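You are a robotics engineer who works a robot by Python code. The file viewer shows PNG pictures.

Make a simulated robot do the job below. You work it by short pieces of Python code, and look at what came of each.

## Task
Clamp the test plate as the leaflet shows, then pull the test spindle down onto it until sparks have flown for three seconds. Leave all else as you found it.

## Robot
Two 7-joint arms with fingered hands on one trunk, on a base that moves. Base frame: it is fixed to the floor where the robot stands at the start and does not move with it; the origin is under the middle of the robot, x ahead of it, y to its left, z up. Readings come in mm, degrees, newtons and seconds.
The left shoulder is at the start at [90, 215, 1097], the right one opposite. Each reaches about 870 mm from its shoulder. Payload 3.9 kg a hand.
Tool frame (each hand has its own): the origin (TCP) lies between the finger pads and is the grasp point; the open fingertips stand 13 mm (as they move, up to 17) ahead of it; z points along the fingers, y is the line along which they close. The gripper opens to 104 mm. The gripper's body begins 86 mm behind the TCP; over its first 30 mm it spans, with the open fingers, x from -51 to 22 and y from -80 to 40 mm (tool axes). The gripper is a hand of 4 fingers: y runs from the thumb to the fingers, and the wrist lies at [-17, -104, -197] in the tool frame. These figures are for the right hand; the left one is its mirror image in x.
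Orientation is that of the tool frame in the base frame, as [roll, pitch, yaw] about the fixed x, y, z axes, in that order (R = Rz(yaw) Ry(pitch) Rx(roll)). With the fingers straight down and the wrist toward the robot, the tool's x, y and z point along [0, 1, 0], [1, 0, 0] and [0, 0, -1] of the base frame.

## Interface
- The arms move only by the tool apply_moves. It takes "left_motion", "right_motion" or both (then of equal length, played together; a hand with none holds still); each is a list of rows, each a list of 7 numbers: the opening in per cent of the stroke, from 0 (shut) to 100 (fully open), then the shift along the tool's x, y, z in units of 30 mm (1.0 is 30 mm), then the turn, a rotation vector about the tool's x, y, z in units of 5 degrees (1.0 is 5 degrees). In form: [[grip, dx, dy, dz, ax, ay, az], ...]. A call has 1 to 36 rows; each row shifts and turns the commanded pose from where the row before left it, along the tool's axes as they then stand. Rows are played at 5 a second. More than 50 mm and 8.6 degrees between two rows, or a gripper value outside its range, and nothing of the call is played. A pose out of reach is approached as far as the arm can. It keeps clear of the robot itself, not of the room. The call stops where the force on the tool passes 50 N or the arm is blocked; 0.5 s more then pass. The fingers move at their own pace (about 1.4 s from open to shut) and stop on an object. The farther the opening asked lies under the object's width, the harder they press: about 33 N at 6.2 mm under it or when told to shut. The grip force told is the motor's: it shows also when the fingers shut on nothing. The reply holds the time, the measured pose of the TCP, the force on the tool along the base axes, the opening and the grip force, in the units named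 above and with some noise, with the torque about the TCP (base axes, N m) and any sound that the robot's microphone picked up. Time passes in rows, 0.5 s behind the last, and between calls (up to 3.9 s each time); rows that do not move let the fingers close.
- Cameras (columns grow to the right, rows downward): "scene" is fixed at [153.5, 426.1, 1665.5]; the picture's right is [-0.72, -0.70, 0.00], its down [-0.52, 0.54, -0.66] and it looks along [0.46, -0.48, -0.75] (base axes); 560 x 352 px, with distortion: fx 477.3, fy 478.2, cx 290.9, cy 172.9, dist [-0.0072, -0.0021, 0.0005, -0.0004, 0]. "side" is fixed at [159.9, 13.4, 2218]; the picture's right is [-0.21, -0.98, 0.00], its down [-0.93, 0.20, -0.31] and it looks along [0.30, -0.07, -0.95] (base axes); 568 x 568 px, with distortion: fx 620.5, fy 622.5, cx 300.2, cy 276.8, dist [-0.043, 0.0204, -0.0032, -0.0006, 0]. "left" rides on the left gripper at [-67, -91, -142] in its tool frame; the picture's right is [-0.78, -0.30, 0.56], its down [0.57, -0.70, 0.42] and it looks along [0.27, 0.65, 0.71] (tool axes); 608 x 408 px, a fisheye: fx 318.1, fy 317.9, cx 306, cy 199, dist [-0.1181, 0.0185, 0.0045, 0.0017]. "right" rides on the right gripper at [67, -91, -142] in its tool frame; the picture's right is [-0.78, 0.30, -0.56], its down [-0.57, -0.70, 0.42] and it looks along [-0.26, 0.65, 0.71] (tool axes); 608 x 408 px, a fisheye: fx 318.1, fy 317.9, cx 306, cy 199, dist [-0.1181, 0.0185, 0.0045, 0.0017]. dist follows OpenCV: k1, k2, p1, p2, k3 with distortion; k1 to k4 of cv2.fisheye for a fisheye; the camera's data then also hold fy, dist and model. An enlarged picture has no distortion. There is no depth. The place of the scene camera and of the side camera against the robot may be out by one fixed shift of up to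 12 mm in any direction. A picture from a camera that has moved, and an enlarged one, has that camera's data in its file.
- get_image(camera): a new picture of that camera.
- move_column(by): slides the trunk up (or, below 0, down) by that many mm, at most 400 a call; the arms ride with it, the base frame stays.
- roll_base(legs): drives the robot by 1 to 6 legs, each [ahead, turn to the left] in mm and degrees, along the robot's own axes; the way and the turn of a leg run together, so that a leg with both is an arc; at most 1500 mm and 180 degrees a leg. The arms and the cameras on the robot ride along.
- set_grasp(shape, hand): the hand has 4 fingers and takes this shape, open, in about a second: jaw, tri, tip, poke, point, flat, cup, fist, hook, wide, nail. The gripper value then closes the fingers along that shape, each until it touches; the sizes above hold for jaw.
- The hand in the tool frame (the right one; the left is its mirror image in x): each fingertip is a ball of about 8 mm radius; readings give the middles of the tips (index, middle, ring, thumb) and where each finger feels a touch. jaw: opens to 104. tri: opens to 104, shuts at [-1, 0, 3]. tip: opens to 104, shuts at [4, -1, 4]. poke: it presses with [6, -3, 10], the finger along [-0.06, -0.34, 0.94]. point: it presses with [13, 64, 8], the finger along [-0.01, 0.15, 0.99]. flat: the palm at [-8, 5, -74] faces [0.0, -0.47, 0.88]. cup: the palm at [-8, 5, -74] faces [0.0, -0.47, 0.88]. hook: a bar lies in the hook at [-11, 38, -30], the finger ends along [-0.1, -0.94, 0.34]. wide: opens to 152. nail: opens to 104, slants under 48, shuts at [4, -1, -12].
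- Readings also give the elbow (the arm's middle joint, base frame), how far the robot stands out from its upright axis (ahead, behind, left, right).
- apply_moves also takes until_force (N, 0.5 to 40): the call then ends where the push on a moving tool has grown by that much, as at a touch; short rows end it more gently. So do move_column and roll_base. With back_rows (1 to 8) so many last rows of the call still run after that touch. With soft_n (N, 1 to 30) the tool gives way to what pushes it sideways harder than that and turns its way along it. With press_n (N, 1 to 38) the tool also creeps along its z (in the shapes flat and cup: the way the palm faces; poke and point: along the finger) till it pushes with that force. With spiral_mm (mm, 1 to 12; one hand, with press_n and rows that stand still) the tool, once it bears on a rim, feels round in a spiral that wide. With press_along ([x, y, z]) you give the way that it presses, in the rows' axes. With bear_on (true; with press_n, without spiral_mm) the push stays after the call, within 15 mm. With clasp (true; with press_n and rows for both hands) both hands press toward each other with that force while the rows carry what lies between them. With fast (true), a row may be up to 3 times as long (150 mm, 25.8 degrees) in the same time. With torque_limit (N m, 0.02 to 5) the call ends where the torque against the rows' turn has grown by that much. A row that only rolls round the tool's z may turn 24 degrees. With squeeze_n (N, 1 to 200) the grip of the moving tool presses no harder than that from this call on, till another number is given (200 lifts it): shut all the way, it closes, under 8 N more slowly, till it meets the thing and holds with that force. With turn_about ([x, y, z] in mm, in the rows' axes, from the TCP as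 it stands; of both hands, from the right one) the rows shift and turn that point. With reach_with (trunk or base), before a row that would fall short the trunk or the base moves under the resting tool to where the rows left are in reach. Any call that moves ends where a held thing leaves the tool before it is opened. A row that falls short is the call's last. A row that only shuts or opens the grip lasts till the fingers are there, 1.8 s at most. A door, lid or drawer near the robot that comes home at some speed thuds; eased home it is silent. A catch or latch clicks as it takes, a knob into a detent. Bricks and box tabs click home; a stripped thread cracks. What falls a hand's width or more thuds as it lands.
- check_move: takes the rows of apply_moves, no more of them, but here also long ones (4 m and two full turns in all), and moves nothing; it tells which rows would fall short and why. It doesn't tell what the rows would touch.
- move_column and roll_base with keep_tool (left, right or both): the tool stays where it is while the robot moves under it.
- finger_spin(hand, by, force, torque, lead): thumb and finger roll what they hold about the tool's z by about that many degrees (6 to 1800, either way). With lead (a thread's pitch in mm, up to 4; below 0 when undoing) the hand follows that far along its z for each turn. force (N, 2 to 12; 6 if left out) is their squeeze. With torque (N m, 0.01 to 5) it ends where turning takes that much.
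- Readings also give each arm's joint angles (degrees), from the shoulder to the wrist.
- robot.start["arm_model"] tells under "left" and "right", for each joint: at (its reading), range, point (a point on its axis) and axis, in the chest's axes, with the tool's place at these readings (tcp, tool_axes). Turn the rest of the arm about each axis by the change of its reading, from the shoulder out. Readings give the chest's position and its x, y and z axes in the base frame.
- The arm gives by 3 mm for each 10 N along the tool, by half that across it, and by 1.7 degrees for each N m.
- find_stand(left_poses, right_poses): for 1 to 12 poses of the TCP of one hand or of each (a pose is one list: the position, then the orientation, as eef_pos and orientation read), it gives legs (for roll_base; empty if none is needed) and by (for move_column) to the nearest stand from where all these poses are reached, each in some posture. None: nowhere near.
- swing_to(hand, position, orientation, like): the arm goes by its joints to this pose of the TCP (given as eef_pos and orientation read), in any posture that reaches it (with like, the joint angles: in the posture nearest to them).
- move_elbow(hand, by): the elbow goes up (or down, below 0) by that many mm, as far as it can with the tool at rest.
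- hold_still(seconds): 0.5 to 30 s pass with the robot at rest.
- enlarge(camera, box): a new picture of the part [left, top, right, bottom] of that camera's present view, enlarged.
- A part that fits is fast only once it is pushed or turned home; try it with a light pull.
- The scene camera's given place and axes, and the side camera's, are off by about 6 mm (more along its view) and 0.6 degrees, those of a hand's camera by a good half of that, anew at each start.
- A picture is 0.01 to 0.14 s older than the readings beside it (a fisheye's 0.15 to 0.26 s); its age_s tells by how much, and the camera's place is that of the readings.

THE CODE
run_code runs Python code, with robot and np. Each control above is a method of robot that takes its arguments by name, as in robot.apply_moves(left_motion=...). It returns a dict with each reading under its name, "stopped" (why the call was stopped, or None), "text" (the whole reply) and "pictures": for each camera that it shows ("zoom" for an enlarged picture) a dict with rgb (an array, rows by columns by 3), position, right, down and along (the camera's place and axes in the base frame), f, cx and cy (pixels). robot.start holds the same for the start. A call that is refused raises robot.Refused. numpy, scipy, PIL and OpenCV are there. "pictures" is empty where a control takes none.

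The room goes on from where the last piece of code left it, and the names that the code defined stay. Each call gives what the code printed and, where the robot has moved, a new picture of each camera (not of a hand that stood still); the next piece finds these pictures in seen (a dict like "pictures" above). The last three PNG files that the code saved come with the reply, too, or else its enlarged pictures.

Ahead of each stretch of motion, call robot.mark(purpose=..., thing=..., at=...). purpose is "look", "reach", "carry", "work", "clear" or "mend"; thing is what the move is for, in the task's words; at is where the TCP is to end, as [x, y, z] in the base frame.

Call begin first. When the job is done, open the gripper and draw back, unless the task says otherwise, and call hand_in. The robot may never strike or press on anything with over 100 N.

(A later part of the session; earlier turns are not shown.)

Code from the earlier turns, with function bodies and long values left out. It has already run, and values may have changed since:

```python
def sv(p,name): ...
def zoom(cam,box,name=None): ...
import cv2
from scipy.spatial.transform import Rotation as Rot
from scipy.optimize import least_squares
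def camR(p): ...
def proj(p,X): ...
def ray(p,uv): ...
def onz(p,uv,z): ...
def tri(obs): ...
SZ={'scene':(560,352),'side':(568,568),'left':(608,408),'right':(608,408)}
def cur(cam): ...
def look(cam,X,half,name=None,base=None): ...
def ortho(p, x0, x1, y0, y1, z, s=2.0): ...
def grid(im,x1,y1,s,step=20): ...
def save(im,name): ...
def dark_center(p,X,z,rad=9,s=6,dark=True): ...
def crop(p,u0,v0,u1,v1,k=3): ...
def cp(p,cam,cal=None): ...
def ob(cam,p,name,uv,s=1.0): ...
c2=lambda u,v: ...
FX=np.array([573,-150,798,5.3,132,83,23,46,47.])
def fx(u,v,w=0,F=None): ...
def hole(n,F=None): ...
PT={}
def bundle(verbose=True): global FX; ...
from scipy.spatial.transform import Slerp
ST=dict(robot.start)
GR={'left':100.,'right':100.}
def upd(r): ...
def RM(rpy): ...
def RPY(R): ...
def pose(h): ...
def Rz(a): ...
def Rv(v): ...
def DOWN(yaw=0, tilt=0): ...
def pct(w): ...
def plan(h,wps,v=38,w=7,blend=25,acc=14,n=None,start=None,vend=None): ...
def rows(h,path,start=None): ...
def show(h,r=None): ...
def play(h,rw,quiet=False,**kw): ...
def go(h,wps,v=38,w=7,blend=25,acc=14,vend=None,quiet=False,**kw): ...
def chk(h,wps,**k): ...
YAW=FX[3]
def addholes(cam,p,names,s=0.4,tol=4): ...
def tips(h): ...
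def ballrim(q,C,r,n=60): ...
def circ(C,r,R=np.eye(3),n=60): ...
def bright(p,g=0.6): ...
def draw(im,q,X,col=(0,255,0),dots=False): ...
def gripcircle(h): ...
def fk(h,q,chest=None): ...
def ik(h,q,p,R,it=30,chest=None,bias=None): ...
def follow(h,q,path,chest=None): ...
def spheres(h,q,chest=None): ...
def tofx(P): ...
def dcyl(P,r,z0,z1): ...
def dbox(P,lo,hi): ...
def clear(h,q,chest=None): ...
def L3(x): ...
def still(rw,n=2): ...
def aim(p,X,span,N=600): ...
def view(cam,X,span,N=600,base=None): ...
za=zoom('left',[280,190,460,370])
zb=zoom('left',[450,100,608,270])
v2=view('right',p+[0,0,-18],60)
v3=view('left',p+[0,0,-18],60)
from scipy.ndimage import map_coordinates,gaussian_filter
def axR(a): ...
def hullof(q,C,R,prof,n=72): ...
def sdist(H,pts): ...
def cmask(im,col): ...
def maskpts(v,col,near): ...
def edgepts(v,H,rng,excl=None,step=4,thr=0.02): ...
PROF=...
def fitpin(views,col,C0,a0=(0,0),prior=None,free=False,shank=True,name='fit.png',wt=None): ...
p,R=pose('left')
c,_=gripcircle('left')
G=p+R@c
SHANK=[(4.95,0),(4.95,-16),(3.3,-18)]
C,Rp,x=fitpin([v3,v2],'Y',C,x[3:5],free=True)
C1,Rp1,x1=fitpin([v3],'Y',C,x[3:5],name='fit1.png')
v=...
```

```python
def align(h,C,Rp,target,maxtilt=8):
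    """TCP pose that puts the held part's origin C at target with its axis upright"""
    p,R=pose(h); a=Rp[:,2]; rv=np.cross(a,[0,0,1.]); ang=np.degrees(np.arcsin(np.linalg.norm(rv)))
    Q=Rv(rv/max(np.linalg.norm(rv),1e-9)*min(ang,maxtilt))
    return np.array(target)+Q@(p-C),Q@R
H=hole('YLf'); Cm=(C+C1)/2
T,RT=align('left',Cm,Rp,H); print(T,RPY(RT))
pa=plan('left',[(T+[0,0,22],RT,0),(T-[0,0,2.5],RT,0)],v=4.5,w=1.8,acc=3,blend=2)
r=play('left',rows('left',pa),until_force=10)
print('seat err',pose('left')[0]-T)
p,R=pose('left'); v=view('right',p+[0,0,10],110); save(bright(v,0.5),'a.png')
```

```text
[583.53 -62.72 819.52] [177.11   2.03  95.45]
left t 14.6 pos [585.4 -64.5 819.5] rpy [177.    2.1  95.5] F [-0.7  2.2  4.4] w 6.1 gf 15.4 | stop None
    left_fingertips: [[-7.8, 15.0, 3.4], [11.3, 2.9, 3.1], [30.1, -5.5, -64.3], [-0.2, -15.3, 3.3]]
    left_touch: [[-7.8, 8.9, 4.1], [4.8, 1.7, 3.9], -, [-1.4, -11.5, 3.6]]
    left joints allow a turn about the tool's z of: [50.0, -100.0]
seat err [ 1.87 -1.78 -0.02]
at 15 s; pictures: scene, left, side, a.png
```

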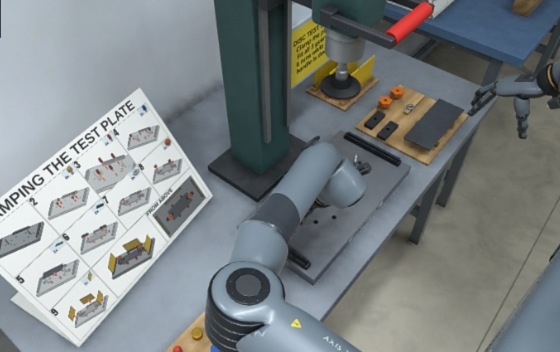

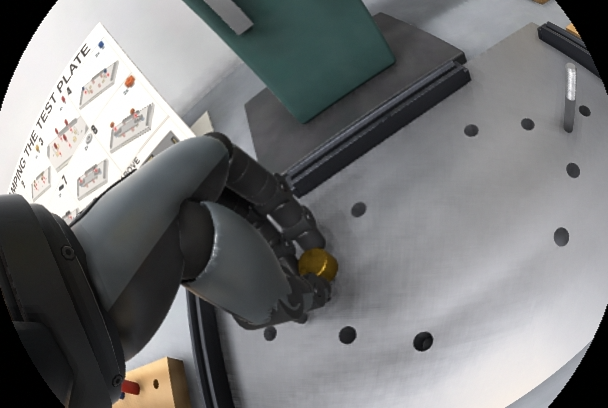

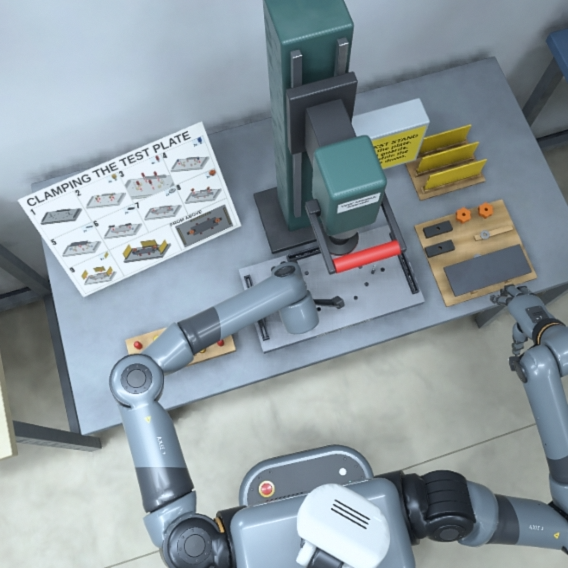

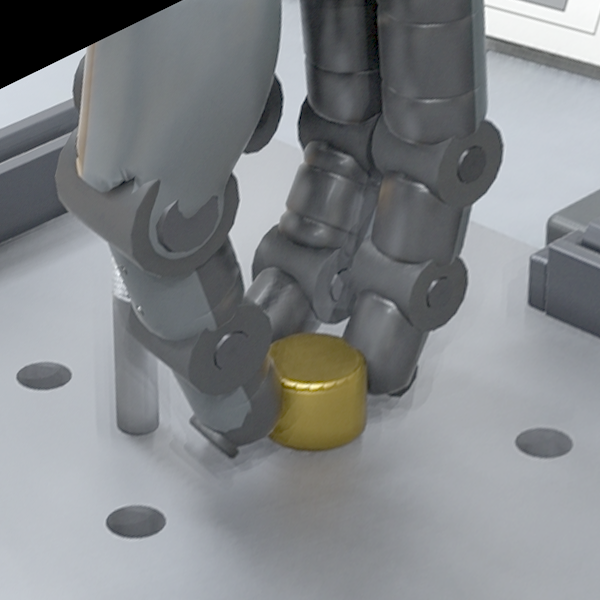

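```python
v2=view('right',H+[0,0,7],60); v3=view('left',H+[0,0,7],60)
C,Rp,x=fitpin([v3,v2],'Y',H,shank=False); print(C-H,x[3:5])
pts,ax,tcp,Rt=fk('right',ST['right_joint angles'])
z=look('side',pts[5],70); q=cp(z,'side'); im=bright(z,0.8)
for c_,r_,n_ in spheres('right',ST['right_joint angles']): draw(im,q,ballrim(q,c_,r_),(0,255,0),True)
save(im,'a.png')
pts,ax,tcp,Rt=fk('left',ST['left_joint angles'])
z=look('scene',pts[5],120); q=cp(z,'scene'); im=bright(z,0.8)
for c_,r_,n_ in spheres('left',ST['left_joint angles']): draw(im,q,ballrim(q,c_,r_),(0,255,0),True)
save(im,'b.png')
```

```text
[-1.79 -1.35  0.57] [ 0.3  -0.48]
at 15 s; pictures: fit.png, a.png, b.png
```

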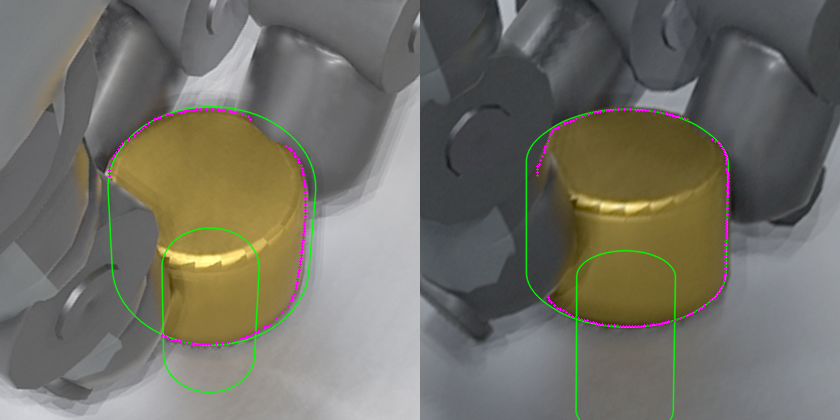

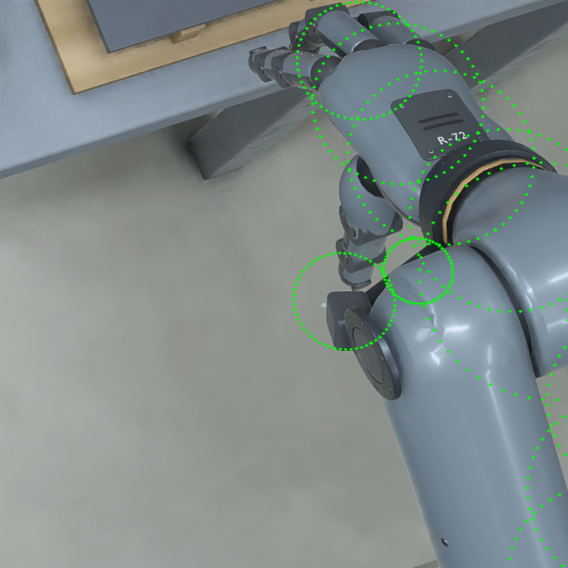

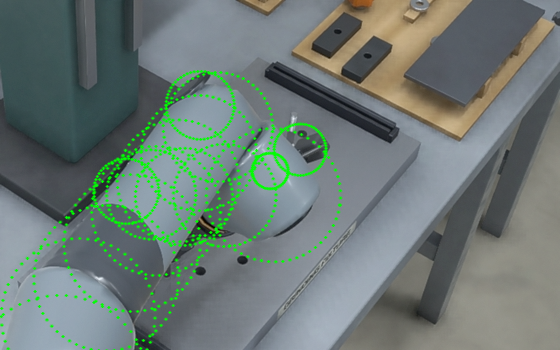

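```python
def basis(a):
    a=a/np.linalg.norm(a); x=np.cross(a,[0.3,0.5,0.81]); x/=np.linalg.norm(x); return np.array([x,np.cross(a,x),a]).T
def cyl(A,B,r0,r1=None,n=16,m=4):
    r1=r0 if r1 is None else r1; Rb=basis(B-A)
    return np.vstack([circ(A+(B-A)*s,r0+(r1-r0)*s,Rb,n) for s in np.linspace(0,1,m)])
_sp=np.array([[np.cos(a)*np.cos(b),np.sin(a)*np.cos(b),np.sin(b)] for a in np.linspace(0,6.28,12,endpoint=False) for b in np.linspace(-1.45,1.45,9)])
def cloud(h,q,chest=None):
    pts,ax,t,R=fk(h,q,chest); m=1 if h=='right' else -1
    W=pts[5]; E=pts[4]+ax[4]*((W-pts[4])@ax[4]); a=(E-W)/np.linalg.norm(E-W)
    C={'wrist':np.vstack([cyl(W-a*38,W+a*25,39),cyl(W-a*43,W-a*42,30,m=1),cyl(W,pts[6]+(pts[6]-W)*.5,38)]),
       'fore':np.vstack([cyl(pts[4],E,44,34,m=12),E+_sp*34,circ(W+a*96,24,basis(a),16),cyl(pts[3],pts[4],50,m=3),pts[3]+_sp*60]),
       'cam':t+R@np.array([67*m,-91,-148])+_sp*21,
       'hand':np.vstack([t+R@(np.array(c)*[m,1,1])+_sp*r for c,r in [((-14,-30,-112),40),((-14,5,-85),38),((-12,35,-62),28)]])}
    return C
def tofxv(P):
    a=np.radians(FX[3]); d=P-FX[:3]; return np.c_[d[:,0]*np.sin(a)-d[:,1]*np.cos(a),d[:,0]*np.cos(a)+d[:,1]*np.sin(a),P[:,2]]
def vcyl(P,r,z0,z1):
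    d=np.c_[np.hypot(P[:,0],P[:,1])-r,np.maximum(z0-P[:,2],P[:,2]-z1)]; return np.linalg.norm(np.maximum(d,0),axis=1)+np.minimum(d.max(1),0)
def vbox(P,lo,hi):
    d=np.maximum(np.array(lo)-P,P-np.array(hi)); return np.linalg.norm(np.maximum(d,0),axis=1)+np.minimum(d.max(1),0)
OBST={'disc':lambda P:vcyl(P,38,1110,1130),'shaft':lambda P:vcyl(P,18,1125,1190),'quill':lambda P:vcyl(P,34,1180,1240),
 'head':lambda P:vbox(P,[-50,-50,1225],[50,160,1420]),'handle':lambda P:vbox(P,[-68,-125,1268],[68,10,1300])}
def clear(h,q,chest=None):
    best=(1e9,)
    for n,C in cloud(h,q,chest).items():
        P=tofxv(C)
        for k,f in OBST.items():
            d=f(P).min()
            if d<best[0]: best=(round(float(d)),n,k)
    return best
z=look('scene',fk('left',ST['left_joint angles'])[0][5],120); q=cp(z,'scene'); im=bright(z,0.8)
for n,C in cloud('left',ST['left_joint angles']).items():
    if n in('wrist','fore'): draw(im,q,C,(0,255,0) if n=='wrist' else (255,0,0),True)
save(im,'b.png')
qn=np.array(ST['left_joint angles'])
for dz in [0,-120]:
  ch=np.array(ST['chest position'])+[0,0,dz]
  qs=qn
  for k in np.linspace(0,1,5): qs,_=ik('left',qs,*pose('left'),chest=np.array(ST['chest position'])+[0,0,dz*k])
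  for hn,yaws in [('YLn',[-50,-65,-80]),('YRf',[5,-20,-30,-40,-50]),('YRn',[20,30,40]),('RLf',[5,-20]),('RRf',[-30,-40,-50]),('RRn',[5,-40]),('BR',[-30,-40,-50])]:
    s=''
    for yaw in yaws:
        T=hole(hn)+[0,0,42]
        o=follow('left',qs,plan('left',[([500,T[1],T[2]],DOWN(yaw),0),(T,None,0)],v=60,w=12),ch)
        s+=' | %d: %s e%d j7 %d'%(yaw,clear('left',o[-1][0],ch)[:2],o[-1][1],o[-1][0][6])
    print(dz,hn,s)
for yaw in [-65,-80]:
    T=hole('YLn'); print(yaw,chk('left',[([520,170,880],DOWN(YAW),0),(T+[0,0,70],DOWN(yaw),0),(T+[0,0,15],None,0)])['text'][:400])
```

```text
0 YLn  | -50: (125, 'wrist') e0 j7 -162 | -65: (120, 'wrist') e12 j7 -172 | -80: (105, 'cam') e28 j7 -172
0 YRf  | 5: (-2, 'fore') e0 j7 -108 | -20: (2, 'fore') e0 j7 -130 | -30: (9, 'fore') e0 j7 -143 | -40: (19, 'fore') e0 j7 -158 | -50: (27, 'wrist') e2 j7 -172
0 YRn  | 20: (33, 'fore') e0 j7 -90 | 30: (39, 'fore') e0 j7 -86 | 40: (30, 'fore') e23 j7 -86
0 RLf  | 5: (17, 'fore') e0 j7 -103 | -20: (57, 'wrist') e0 j7 -129
0 RRf  | -30: (17, 'fore') e0 j7 -146 | -40: (26, 'wrist') e0 j7 -161 | -50: (28, 'wrist') e4 j7 -172
0 RRn  | 5: (36, 'fore') e0 j7 -92 | -40: (16, 'fore') e0 j7 -139
0 BR  | -30: (8, 'fore') e0 j7 -143 | -40: (15, 'fore') e0 j7 -158 | -50: (25, 'fore') e1 j7 -172
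-120 YLn  | -50: (125, 'wrist') e0 j7 -166 | -65: (121, 'wrist') e11 j7 -172 | -80: (108, 'wrist') e24 j7 -172
-120 YRf  | 5: (-2, 'fore') e0 j7 -114 | -20: (5, 'fore') e0 j7 -136 | -30: (14, 'fore') e0 j7 -148 | -40: (21, 'fore') e0 j7 -161 | -50: (27, 'wrist') e2 j7 -172
-120 YRn  | 20: (37, 'fore') e0 j7 -96 | 30: (44, 'fore') e0 j7 -92 | 40: (53, 'fore') e0 j7 -94
-120 RLf  | 5: (25, 'fore') e0 j7 -110 | -20: (60, 'wrist') e0 j7 -136
-120 RRf  | -30: (21, 'fore') e0 j7 -150 | -40: (27, 'wrist') e0 j7 -164 | -50: (28, 'wrist') e5 j7 -172
-120 RRn  | 5: (38, 'fore') e0 j7 -98 | -40: (23, 'fore') e0 j7 -145
-120 BR  | -30: (14, 'fore') e0 j7 -148 | -40: (21, 'fore') e0 j7 -161 | -50: (27, 'wrist') e2 j7 -172
-65 left hand would fall short: row 17, 18 (row 17: joint 7 at its end (1 is at the shoulder); short by 23.0 mm and 7.0 degrees; another posture of the arm reaches the last pose; with reach_with the robot looks for a place from which the rows are in reach)
left fingertips at the last pose, as now bent (base frame): [[538.0, -86.0, 813.0], [551.0, -68.0, 814.0], [565.0, -53.0, 881.0], [533.0, -57.0, 81
-80 left hand would fall short: row 16, 17, 18, 19, 20 (row 16: joint 7 at its end (1 is at the shoulder); short by 11.0 mm and 4.0 degrees; another posture of the arm reaches the last pose; with reach_with the robot looks for a place from which the rows are in reach)
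left fingertips at the last pose, as now bent (base frame): [[534.0, -85.0, 813.0], [550.0, -71.0, 814.0], [568.0, -60.0, 881.0], [537.
at 15 s; pictures: scene, side, b.png
```

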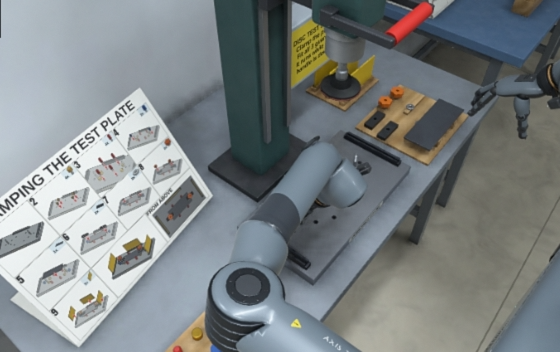

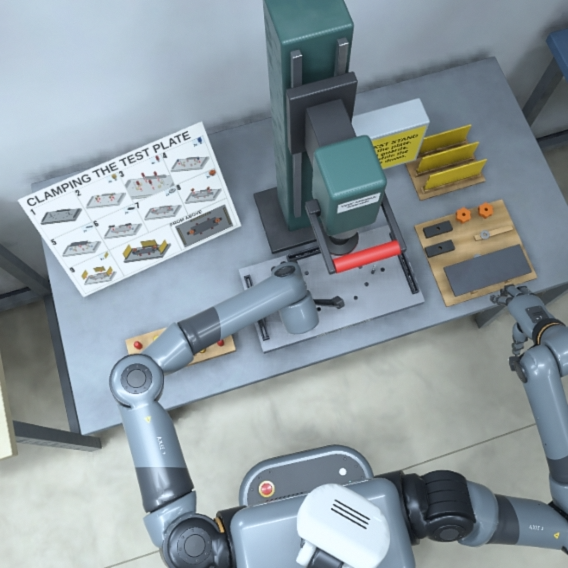

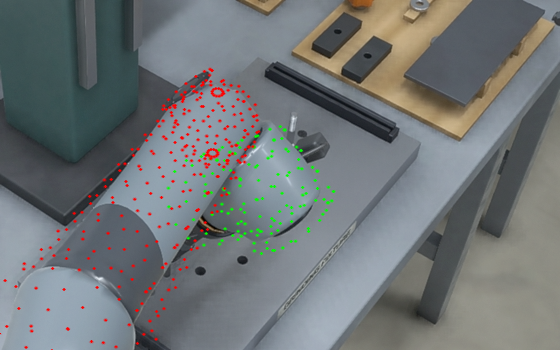

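```python
p,R=pose('left')
v=view('right',p+[0,10,30],110,N=700); im=bright(v,0.45)
def tool2w(h,X):
    p,R=pose(h); return p+np.atleast_2d(X)@R.T
draw(im,v,ballrim(v,tips('left')[2],8),(0,255,0),True)
for zz in [-20,-30,-40]: draw(im,v,tool2w('left',[[30,-20,zz],[30,40,zz]]),(255,0,0))
for yy in [-20,0,20,40]: draw(im,v,tool2w('left',[[30,yy,-20],[30,yy,-40]]),(255,0,0))
save(im,'a.png')
v=view('left',tool2w('left',[20,10,-35])[0],110,N=700); im=bright(v,0.45)
for zz in [-20,-30,-40]: draw(im,v,tool2w('left',[[30,-20,zz],[30,40,zz]]),(255,0,0))
save(im,'b.png')
```

```text
at 15 s; pictures: a.png, b.png
```

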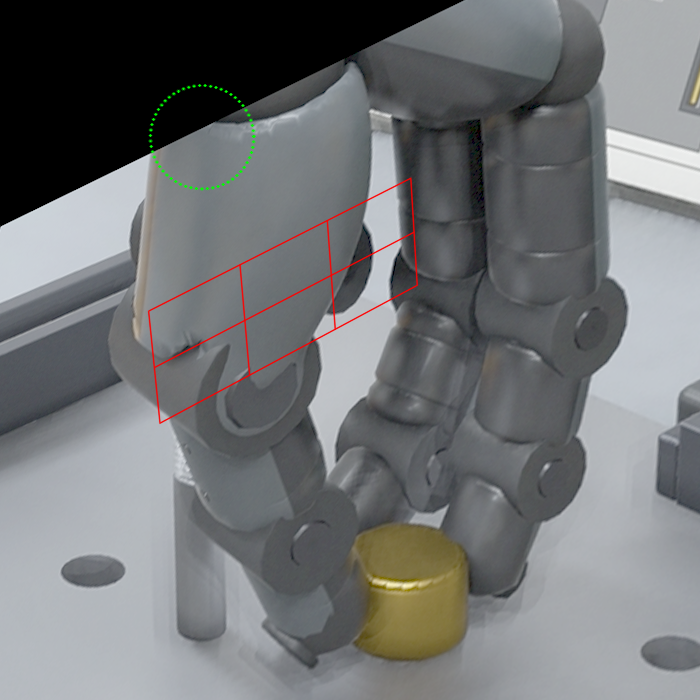

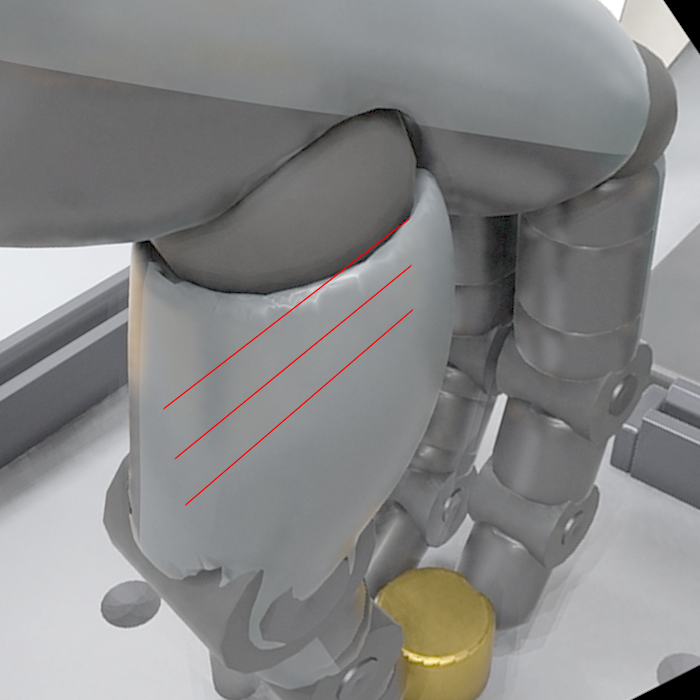

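```python
def cmdpose(h):
    p,R=pose(h); F=np.array(ST[h+'_wrist_force'],float)
    if np.linalg.norm(F)<2: return p,R
    f=R.T@F; return p-R@(f*[.15,.15,.3]),R
def sim(h,pa,q=None):
    o=follow(h,ST[h+'_joint angles'] if q is None else q,pa)
    return 'clear',min(clear(h,q) for q,e in o),'ikerr',round(max(e for q,e in o),1),'q',o[-1][0].round()
TRAYZ=799.2
def pinpose(n,yaw,hgt,tilt=0,c=(1,0)):
    R=DOWN(yaw)@Rv([0,tilt,0]); X=np.array([PT[n][0],PT[n][1],TRAYZ+hgt-3.3])
    return X-R@np.array([c[0],c[1],3.3]),R
for n in ['n1','f3','n4','n0','f1','n2','f4','f2','n3']:
    s=n
    for yaw in [5,-20,-30,-40]:
        T,R=pinpose(n,yaw,14); o=follow('left',ST['left_joint angles'],plan('left',[(T+[0,0,70],R,0),(T,R,0)],v=60,w=12)); s+=' | %d e%d j7 %d j4 %d'%(yaw,o[-1][1],o[-1][0][6],o[-1][0][3])
    print(s)
```

```text
n1 | 5 e0 j7 -99 j4 126 | -20 e0 j7 -134 j4 123 | -30 e0 j7 -155 j4 120 | -40 e4 j7 -172 j4 116
f3 | 5 e0 j7 -119 j4 116 | -20 e0 j7 -167 j4 110 | -30 e11 j7 -172 j4 105 | -40 e22 j7 -172 j4 99
n4 | 5 e0 j7 -123 j4 124 | -20 e5 j7 -172 j4 117 | -30 e24 j7 -172 j4 114 | -40 e38 j7 -172 j4 108
n0 | 5 e0 j7 -94 j4 123 | -20 e0 j7 -126 j4 122 | -30 e0 j7 -143 j4 119 | -40 e0 j7 -165 j4 116
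f1 | 5 e0 j7 -105 j4 115 | -20 e0 j7 -142 j4 112 | -30 e0 j7 -164 j4 109 | -40 e9 j7 -172 j4 105
n2 | 5 e0 j7 -105 j4 127 | -20 e0 j7 -146 j4 122 | -30 e0 j7 -170 j4 119 | -40 e14 j7 -172 j4 115
f4 | 5 e0 j7 -127 j4 114 | -20 e7 j7 -172 j4 107 | -30 e20 j7 -172 j4 101 | -40 e28 j7 -172 j4 95
f2 | 5 e0 j7 -111 j4 116 | -20 e0 j7 -154 j4 111 | -30 e3 j7 -172 j4 108 | -40 e16 j7 -172 j4 103
n3 | 5 e0 j7 -113 j4 127 | -20 e0 j7 -161 j4 120 | -30 e10 j7 -172 j4 117 | -40 e24 j7 -172 j4 112
at 15 s; pictures: none, as the robot has not moved
```

```python
def fetch(n,yaw,hgt,thing,tilt=0,c=(1,0),via=None,top=872,openw=32,first=None):
    h='left'; st=cmdpose(h); p,R0=st; T,R=pinpose(n,yaw,hgt,tilt,c); g=pct(openw)
    robot.mark(purpose='reach',thing=thing,at=L3(T))
    wps=(via if via is not None else [([p[0],p[1],top+6],R0,g)])+[([T[0],T[1],top],R,g),(T+[0,0,20],R,g),(T+[0,0,0.3],R,g)]
    g0=GR[h]; GR[h]=g
    pa=plan(h,wps,v=36,acc=9,blend=[22]*(len(wps)-3)+[22,3],start=st,vend=3); print(sim(h,pa))
    rw=[[g,0,0,0,0,0,0]]+rows(h,pa,start=st)
    r=play(h,still(rw,1)); p,R=pose(h); print('rows',len(rw),'pin in tool',R.T@(np.array([PT[n][0],PT[n][1],TRAYZ+hgt])-p))
    return T,R
T,R=fetch('n1',-5,14.5,'yellow support pin',top=876)
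z=zoom('left',[250,195,390,335],'z1.png')
v=view('side',hole('YLf'),120); save(bright(v,0.8),'a.png')
```

```text
('clear', (55, 'fore', 'disc'), 'ikerr', np.float64(0.0), 'q', array([  80.,   86.,  -88.,  126., -123.,   53., -112.]))
left t 19.7 pos [482.2 178.4 812.9] rpy [179.7   0.   84.8] F [-2.8  1.1  1.8] w 33.3 gf 0.0 | stop None
    left_fingertips: [[-9.8, 24.0, 3.9], [10.6, 21.9, 4.1], [30.3, -7.0, -54.5], [0.6, -25.0, 3.2]]
    left_touch: [-, [8.0, 47.4, -11.5], -, -]
    left joints allow a turn about the tool's z of: [30.0, -320.0]
rows 15 pin in tool [-1.24  1.76 -0.79]
at 20 s; pictures: scene, left, side, z1.png, a.png
```

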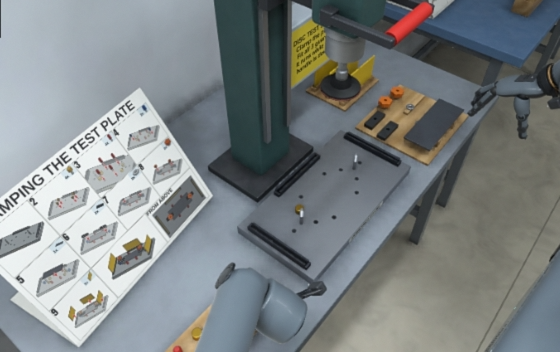

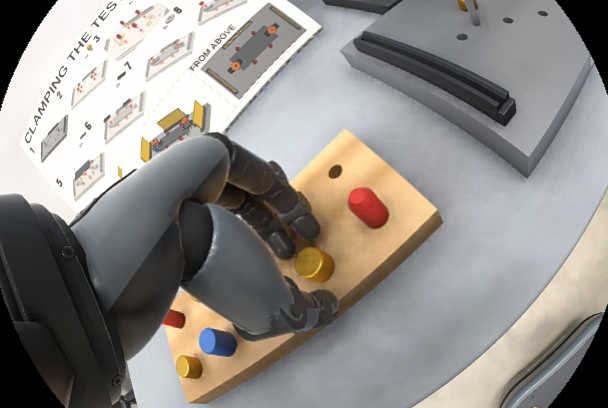

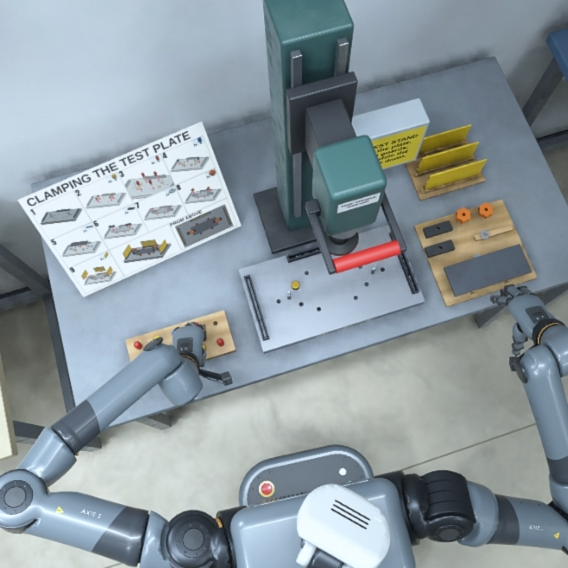

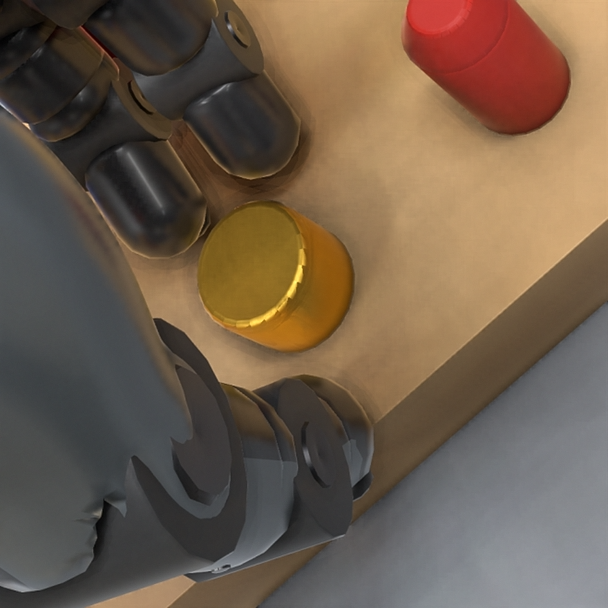

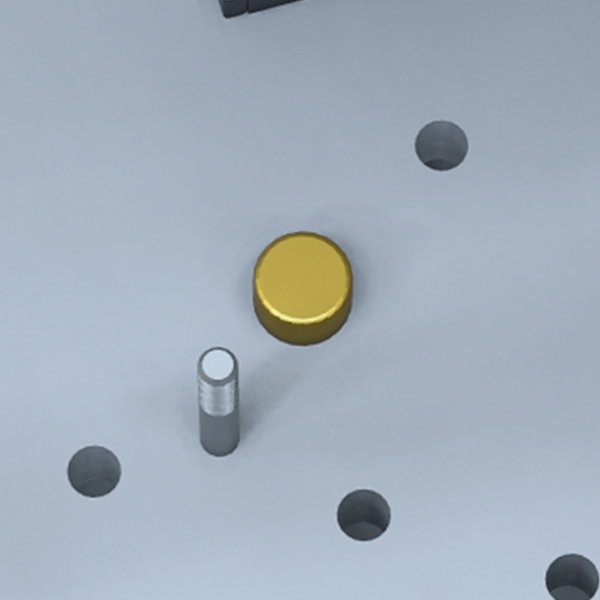

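```python
def seatedfit(cam,col,X,zs,name='fit.png'):
    v=view(cam,np.array([X[0],X[1],zs+PROF[col][0][1]/2]),60)
    C,Rp,x=fitpin([v],col,[X[0],X[1],zs],shank=False,prior=lambda C,R:np.r_[(C[2]-zs)/0.05,R[:2,2]/0.004],name=name); return C
C=seatedfit('left','Y',PT['n1'],TRAYZ); p,R=pose('left'); d=R.T@(C-p); print(C,PT['n1'],d)
def closeon(h,d,c=(1,0),sq=15,dz=0):
    e=np.array([d[0]-c[0],d[1]-c[1],dz])
    r=play(h,[[0,*(e/30),0,0,0],[0,0,0,0,0,0,0],[0,0,0,0,0,0,0]],squeeze_n=sq); print(gripcircle(h)); return r
r=closeon('left',d)
z=zoom('left',[250,195,390,335],'z1.png')
```

```text
[484.67 173.95 799.25] [483.83 177.   812.23] [-4.21  2.79 13.67]
left t 20.8 pos [486.  171.7 814. ] rpy [180.    0.   84.6] F [-0.1 -0.3  0.2] w 13.6 gf 0.1 | stop None
    left_mean force: [-0.98, 0.61, 1.08]
    left_fingertips: [[-8.2, 11.3, 4.3], [11.3, 13.2, 5.4], [30.3, -7.0, -54.5], [-0.1, -18.5, 2.6]]
    left_touch: [-, [9.2, 7.0, 4.8], -, [0.7, -11.5, 3.9]]
    right_mean force: [0.41, 0.14, -0.12]
    left joints allow a turn about the tool's z of: [30.0, -320.0]
(array([ 2.91, -1.68,  4.1 ]), np.float64(17.08507950575398))
at 21 s; pictures: scene, left, side, fit.png, z1.png
```

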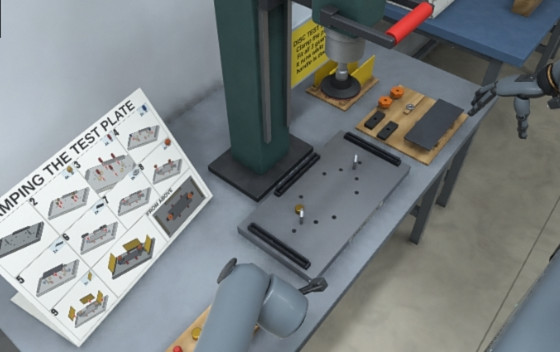

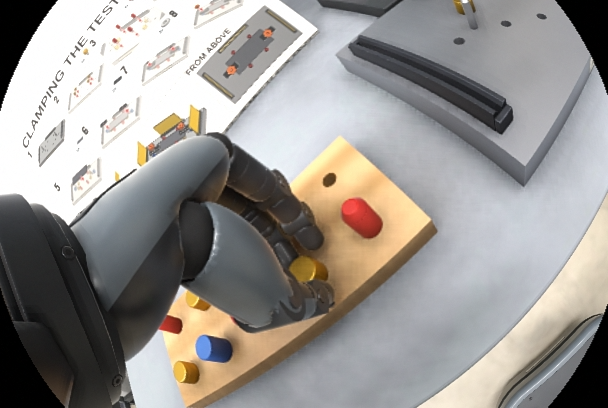

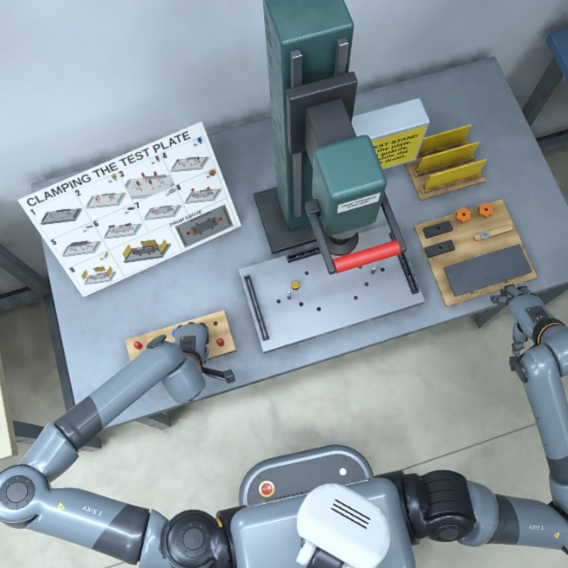

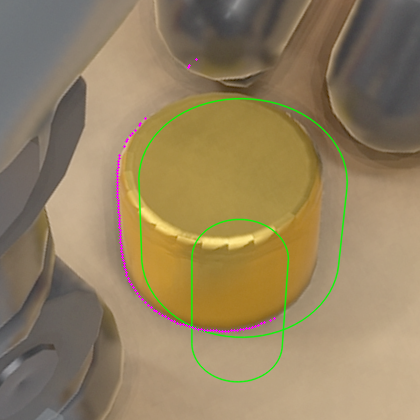

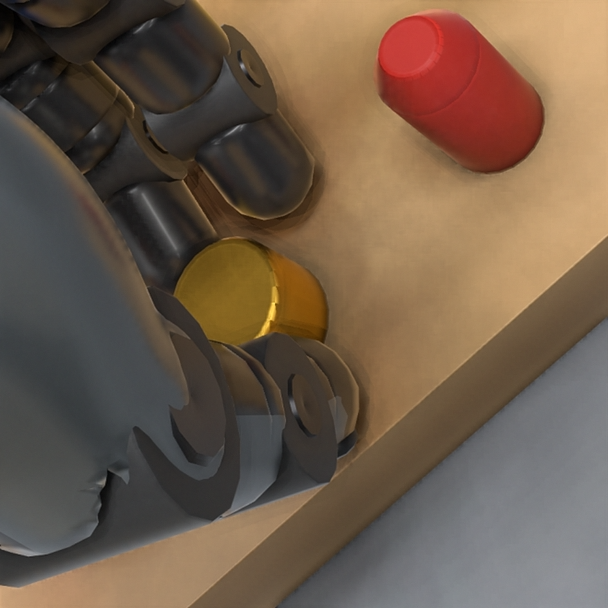

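```python
p,R=pose('left'); d=R.T@(PT['n1']-p); print(d)
r=closeon('left',d,c=(1,-0.8),dz=0.8)
z=zoom('left',[250,195,390,335],'z1.png')
```

```text
[ 5.07 -2.66  1.77]
left t 21.9 pos [484.9 174.5 812.5] rpy [179.9   0.1  84.5] F [ 0.7 -4.6  0.8] w 12.0 gf 14.9 | stop None
    left_mean force: [0.64, -3.72, 1.79]
    left_fingertips: [[-8.2, 11.2, 2.7], [11.0, 12.9, 3.8], [29.8, -7.0, -60.5], [-1.2, -14.5, 2.5]]
    left_touch: [[-4.0, 6.7, 4.2], [8.7, 7.4, 3.8], -, [1.2, -10.6, 2.4]]
    right_mean force: [0.18, -0.16, -0.2]
    left joints allow a turn about the tool's z of: [30.0, -320.0]
(array([2.44, 0.29, 3.  ]), np.float64(15.236356818199786))
at 22 s; pictures: scene, side, z1.png
```

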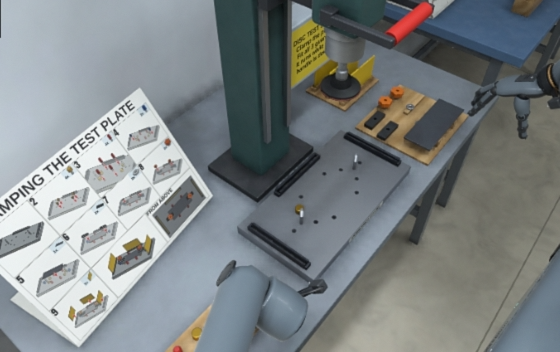

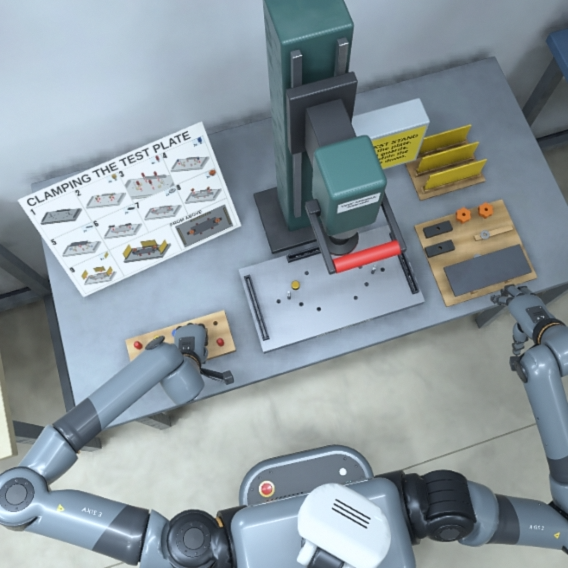

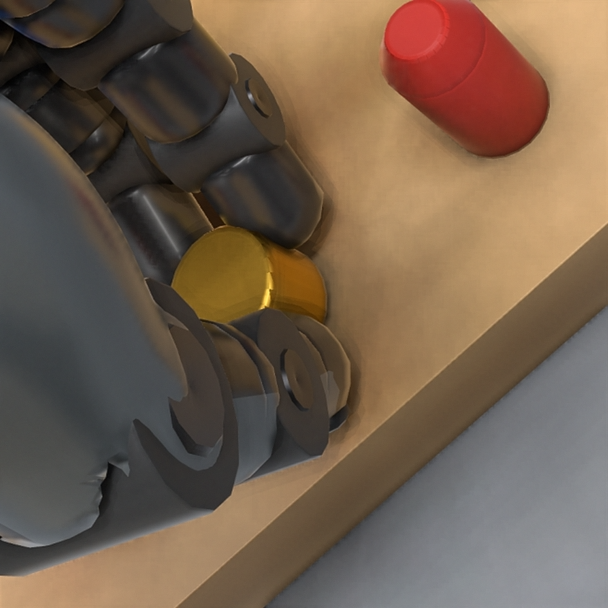

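```python
def carry(hn,yaw,hgt,thing,via,tilt=0,top=868,hov=7,blend=None,dry=False,v=36):
    h='left'; p,R0=pose(h); c,_=gripcircle(h); R=DOWN(yaw)@Rv([0,tilt,0])
    F=np.array(ST[h+'_wrist_force']); st=(p-np.array([F[0],F[1],0])*0.2*(np.hypot(F[0],F[1])>2),R0)
    ct=np.array([c[0],c[1],3.3]); T=hole(hn)+[0,0,hgt-3.3]-R@ct; Hv=T+[0,0,18+hov]
    sl=Slerp([0,1],Rot.from_matrix([R0,R]))
    wps=[(p+[0,0,22],R0,0),([p[0],p[1],top],R0,0)]+[(fx(u,v_,z-FX[2]),sl(f).as_matrix(),0) for u,v_,z,f in via]+[(Hv+[0,0,3],R,0),(Hv,R,0)]
    pa=plan(h,wps,v=v,acc=8,blend=blend or [0,25]+[30]*len(via)+[2],start=st,vend=3); print(len(pa),sim(h,pa))
    if dry: return pa
    robot.mark(purpose='carry',thing=thing,at=L3(T))
    r=play(h,still(rows(h,pa,start=st),2)); print('hover err',pose(h)[0]-Hv,gripcircle(h)); return T,R
pa=carry('YRf',-40,14,'yellow support pin',[(-150,-75,868,0.5),(-10,-65,862,1),(45,-14,846,1)],dry=True)
o=follow('left',ST['left_joint angles'],pa)
for (p_,R_,g_),(q_,e_) in zip(pa,o): print(tofx(p_).round(),clear('left',q_),round(q_[6]),round(e_))
print(robot.check_move(left_motion=rows('left',pa))['text'][:200])
```

```text
18 ('clear', (16, 'fore', 'disc'), 'ikerr', np.float64(0.0), 'q', array([  90.,    9.,  -77.,   49., -102.,   50., -157.]))
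[-333.  -55.  821.] (299, 'cam', 'disc') -114 0
[-332.  -55.  838.] (292, 'cam', 'disc') -116 0
[-331.  -55.  860.] (282, 'cam', 'disc') -118 0
[-307.  -58.  868.] (266, 'cam', 'disc') -118 0
[-271.  -62.  868.] (246, 'cam', 'disc') -117 0
[-236.  -66.  868.] (229, 'cam', 'disc') -116 0
[-201.  -69.  868.] (202, 'hand', 'disc') -116 0
[-165.  -73.  868.] (178, 'hand', 'disc') -116 0
[-130.  -73.  867.] (154, 'fore', 'disc') -118 0
[-94. -71. 866.] (124, 'fore', 'disc') -122 0
[-59. -68. 864.] (93, 'fore', 'disc') -127 0
[-24. -65. 862.] (65, 'fore', 'disc') -133 0
[  6. -50. 857.] (39, 'fore', 'disc') -138 0
[ 31. -27. 850.] (22, 'fore', 'disc') -143 0
[ 53.  -6. 847.] (17, 'fore', 'disc') -148 0
[ 70.   9. 846.] (16, 'fore', 'disc') -153 0
[ 81.  19. 847.] (18, 'fore', 'disc') -156 0
[ 84.  21. 844.] (20, 'fore', 'disc') -157 0
every row is in reach
left fingertips at the last pose, as now bent (base frame): [[605.0, -243.0, 839.0], [619.0, -230.0, 838.0], [616.0, -203.0, 902.0], [590.0, -221.0, 840.0]]
at 22 s; pictures: scene, side
```

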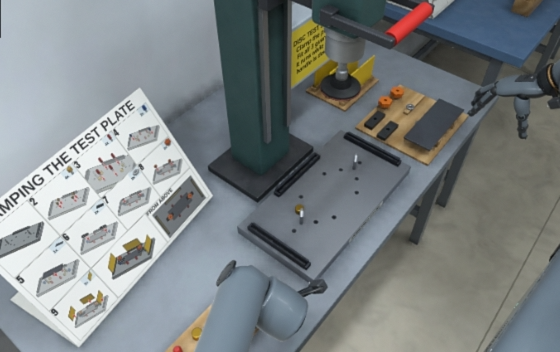

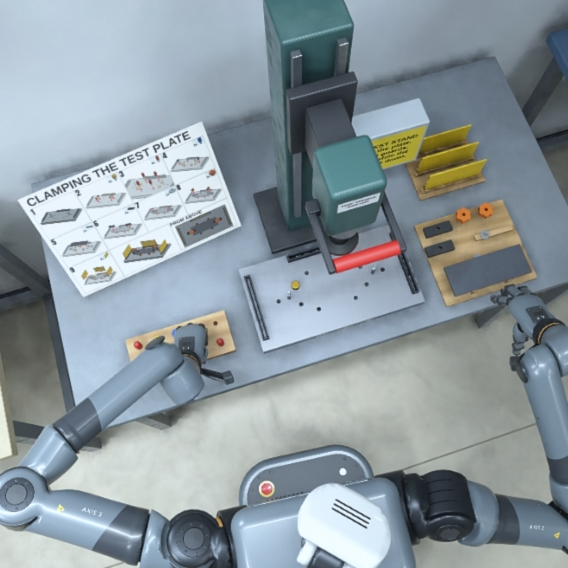

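```python
h='left'; p,R0=pose(h); R=DOWN(-43); sl=Slerp([0,1],Rot.from_matrix([R0,R]))
robot.mark(purpose='carry',thing='yellow support pin',at=L3(hole('YRf')+[0,0,14]))
st=(p+[0,0.8,0],R0)
pa=plan(h,[(p+[0,0,22],R0,0),([p[0],p[1],868],R0,0),(fx(-150,-75,64),sl(.5).as_matrix(),0),(fx(-20,-68,58),R,0),(fx(15,-42,46),R,0)],v=36,acc=8,blend=[0,25,30,25],start=st)
print(sim(h,pa)); r=play(h,rows(h,pa,start=st))
print(ST['left_joint angles'],ST['chest position'],clear(h,ST['left_joint angles']),gripcircle(h))
```

```text
('clear', (37, 'fore', 'disc'), 'ikerr', np.float64(0.0), 'q', array([  90.,   28.,  -80.,   81., -107.,   52., -144.]))
left t 25.5 pos [ 531.3 -168.6  849.7] rpy [-179.8   -0.2   47.3] F [ 0.5  0.1 -0.5] w 11.9 gf 15.2 | stop None
    left_fingertips: [[-8.5, 9.9, 3.7], [11.0, 12.9, 3.8], [30.3, -4.9, -64.4], [0.2, -15.6, 3.3]]
    left_touch: [[-3.7, 6.6, 3.2], [9.6, 8.1, 4.2], -, [1.5, -9.7, 3.3]]
    left joints allow a turn about the tool's z of: [10.0, -100.0]
[90.7, 28.1, -81.0, 81.2, -106.1, 51.5, -143.6] [0.4, -1.8, 1072.9] (36, 'fore', 'disc') (array([ 3.06, -0.39,  3.6 ]), np.float64(15.478347539108158))
at 25 s; pictures: scene, left, side
```

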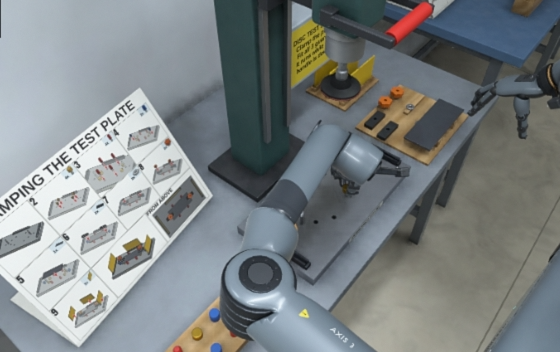

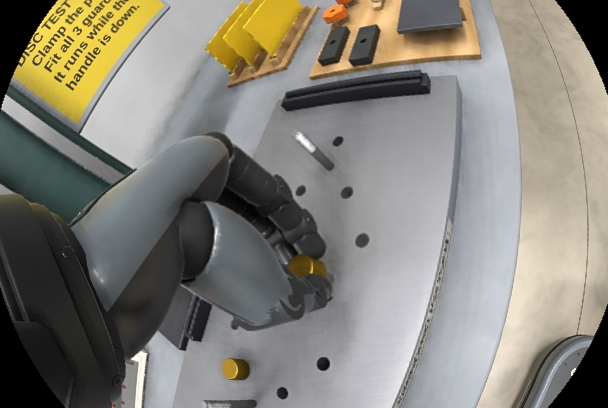

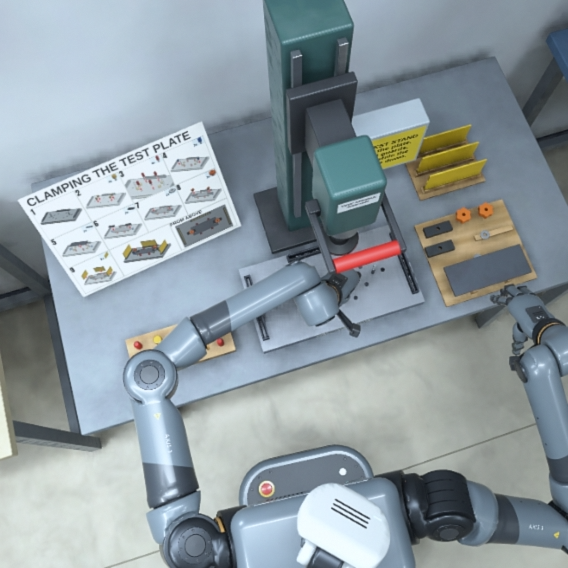

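```python
def pinviews(cams,col,hgt,h='left'):
    p,R=pose(h); c,_=gripcircle(h); C0=p+R@np.array([c[0],c[1],3.3])-[0,0,hgt-3.3]
    return [view(cm,C0+[0,0,0 if col=='Y' else 4],60) for cm in cams],C0
vs,C0=pinviews(['left','right','scene'],'Y',14)
C,Rp,x=fitpin(vs,'Y',C0,wt=[1,.5,.4]); print(C-C0,x)
C1,Rp1,x1=fitpin(vs[:1],'Y',C0,name='fit1.png'); print(C1-C0,x1)
```

```text
[ 2.65 -0.32 -0.81] [ 535.74 -166.39  834.9    -7.65    3.34    1.      1.      0.  ]
[ 2.32 -0.63 -1.07] [ 535.41 -166.7   834.64   -2.13    6.59    1.      1.     -0.  ]
at 25 s; pictures: fit.png, fit1.png
```

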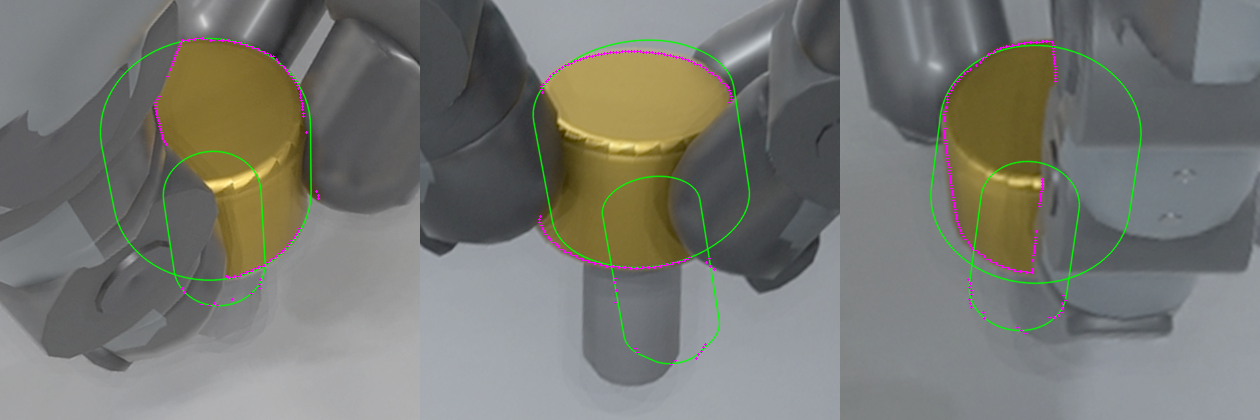

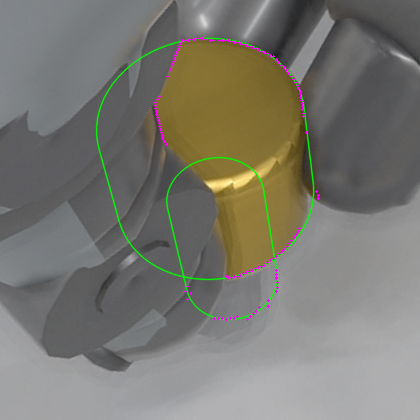

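```python
h='left'; p,R0=pose(h); c,_=gripcircle(h); R=DOWN(-43)
T=hole('YRf')+[0,0,10.7]-R@np.array([c[0],c[1],3.3]); Hv=T+[0,0,24]
pa=plan(h,[(Hv+[0,0,3],R,0),(Hv,R,0)],v=22,acc=7,blend=3,vend=3); print(sim(h,pa))
r=play(h,still(rows(h,pa),2)); print(pose(h)[0]-Hv,clear(h,ST['left_joint angles']),gripcircle(h))
vs,C0=pinviews(['left','right'],'Y',14)
save(np.hstack([bright(v,0.6) for v in vs]),'a.png')
```

```text
('clear', (19, 'fore', 'disc'), 'ikerr', np.float64(0.0), 'q', array([  90.,   10.,  -78.,   49.,  -99.,   49., -162.]))
left t 27.3 pos [ 601.1 -233.   841.9] rpy [-180.    -0.2   46.9] F [-0.8  0.  -0.3] w 11.9 gf 15.0 | stop None
    left_mean force: [0.02, -0.03, -0.16]
    left_fingertips: [[-8.5, 9.9, 3.7], [11.0, 12.9, 3.8], [30.3, -4.9, -64.4], [0.2, -15.6, 3.3]]
    left_touch: [[-4.2, 6.1, 2.9], [9.0, 8.4, 4.2], -, [1.9, -10.0, 3.1]]
    right_mean force: [0.0, -0.47, 0.29]
    left joints allow a turn about the tool's z of: [0.0, -50.0]
[ 1.11  0.33 -0.64] (24, 'fore', 'disc') (array([ 3.06, -0.39,  3.6 ]), np.float64(15.478347539108158))
at 27 s; pictures: scene, left, side, a.png
```

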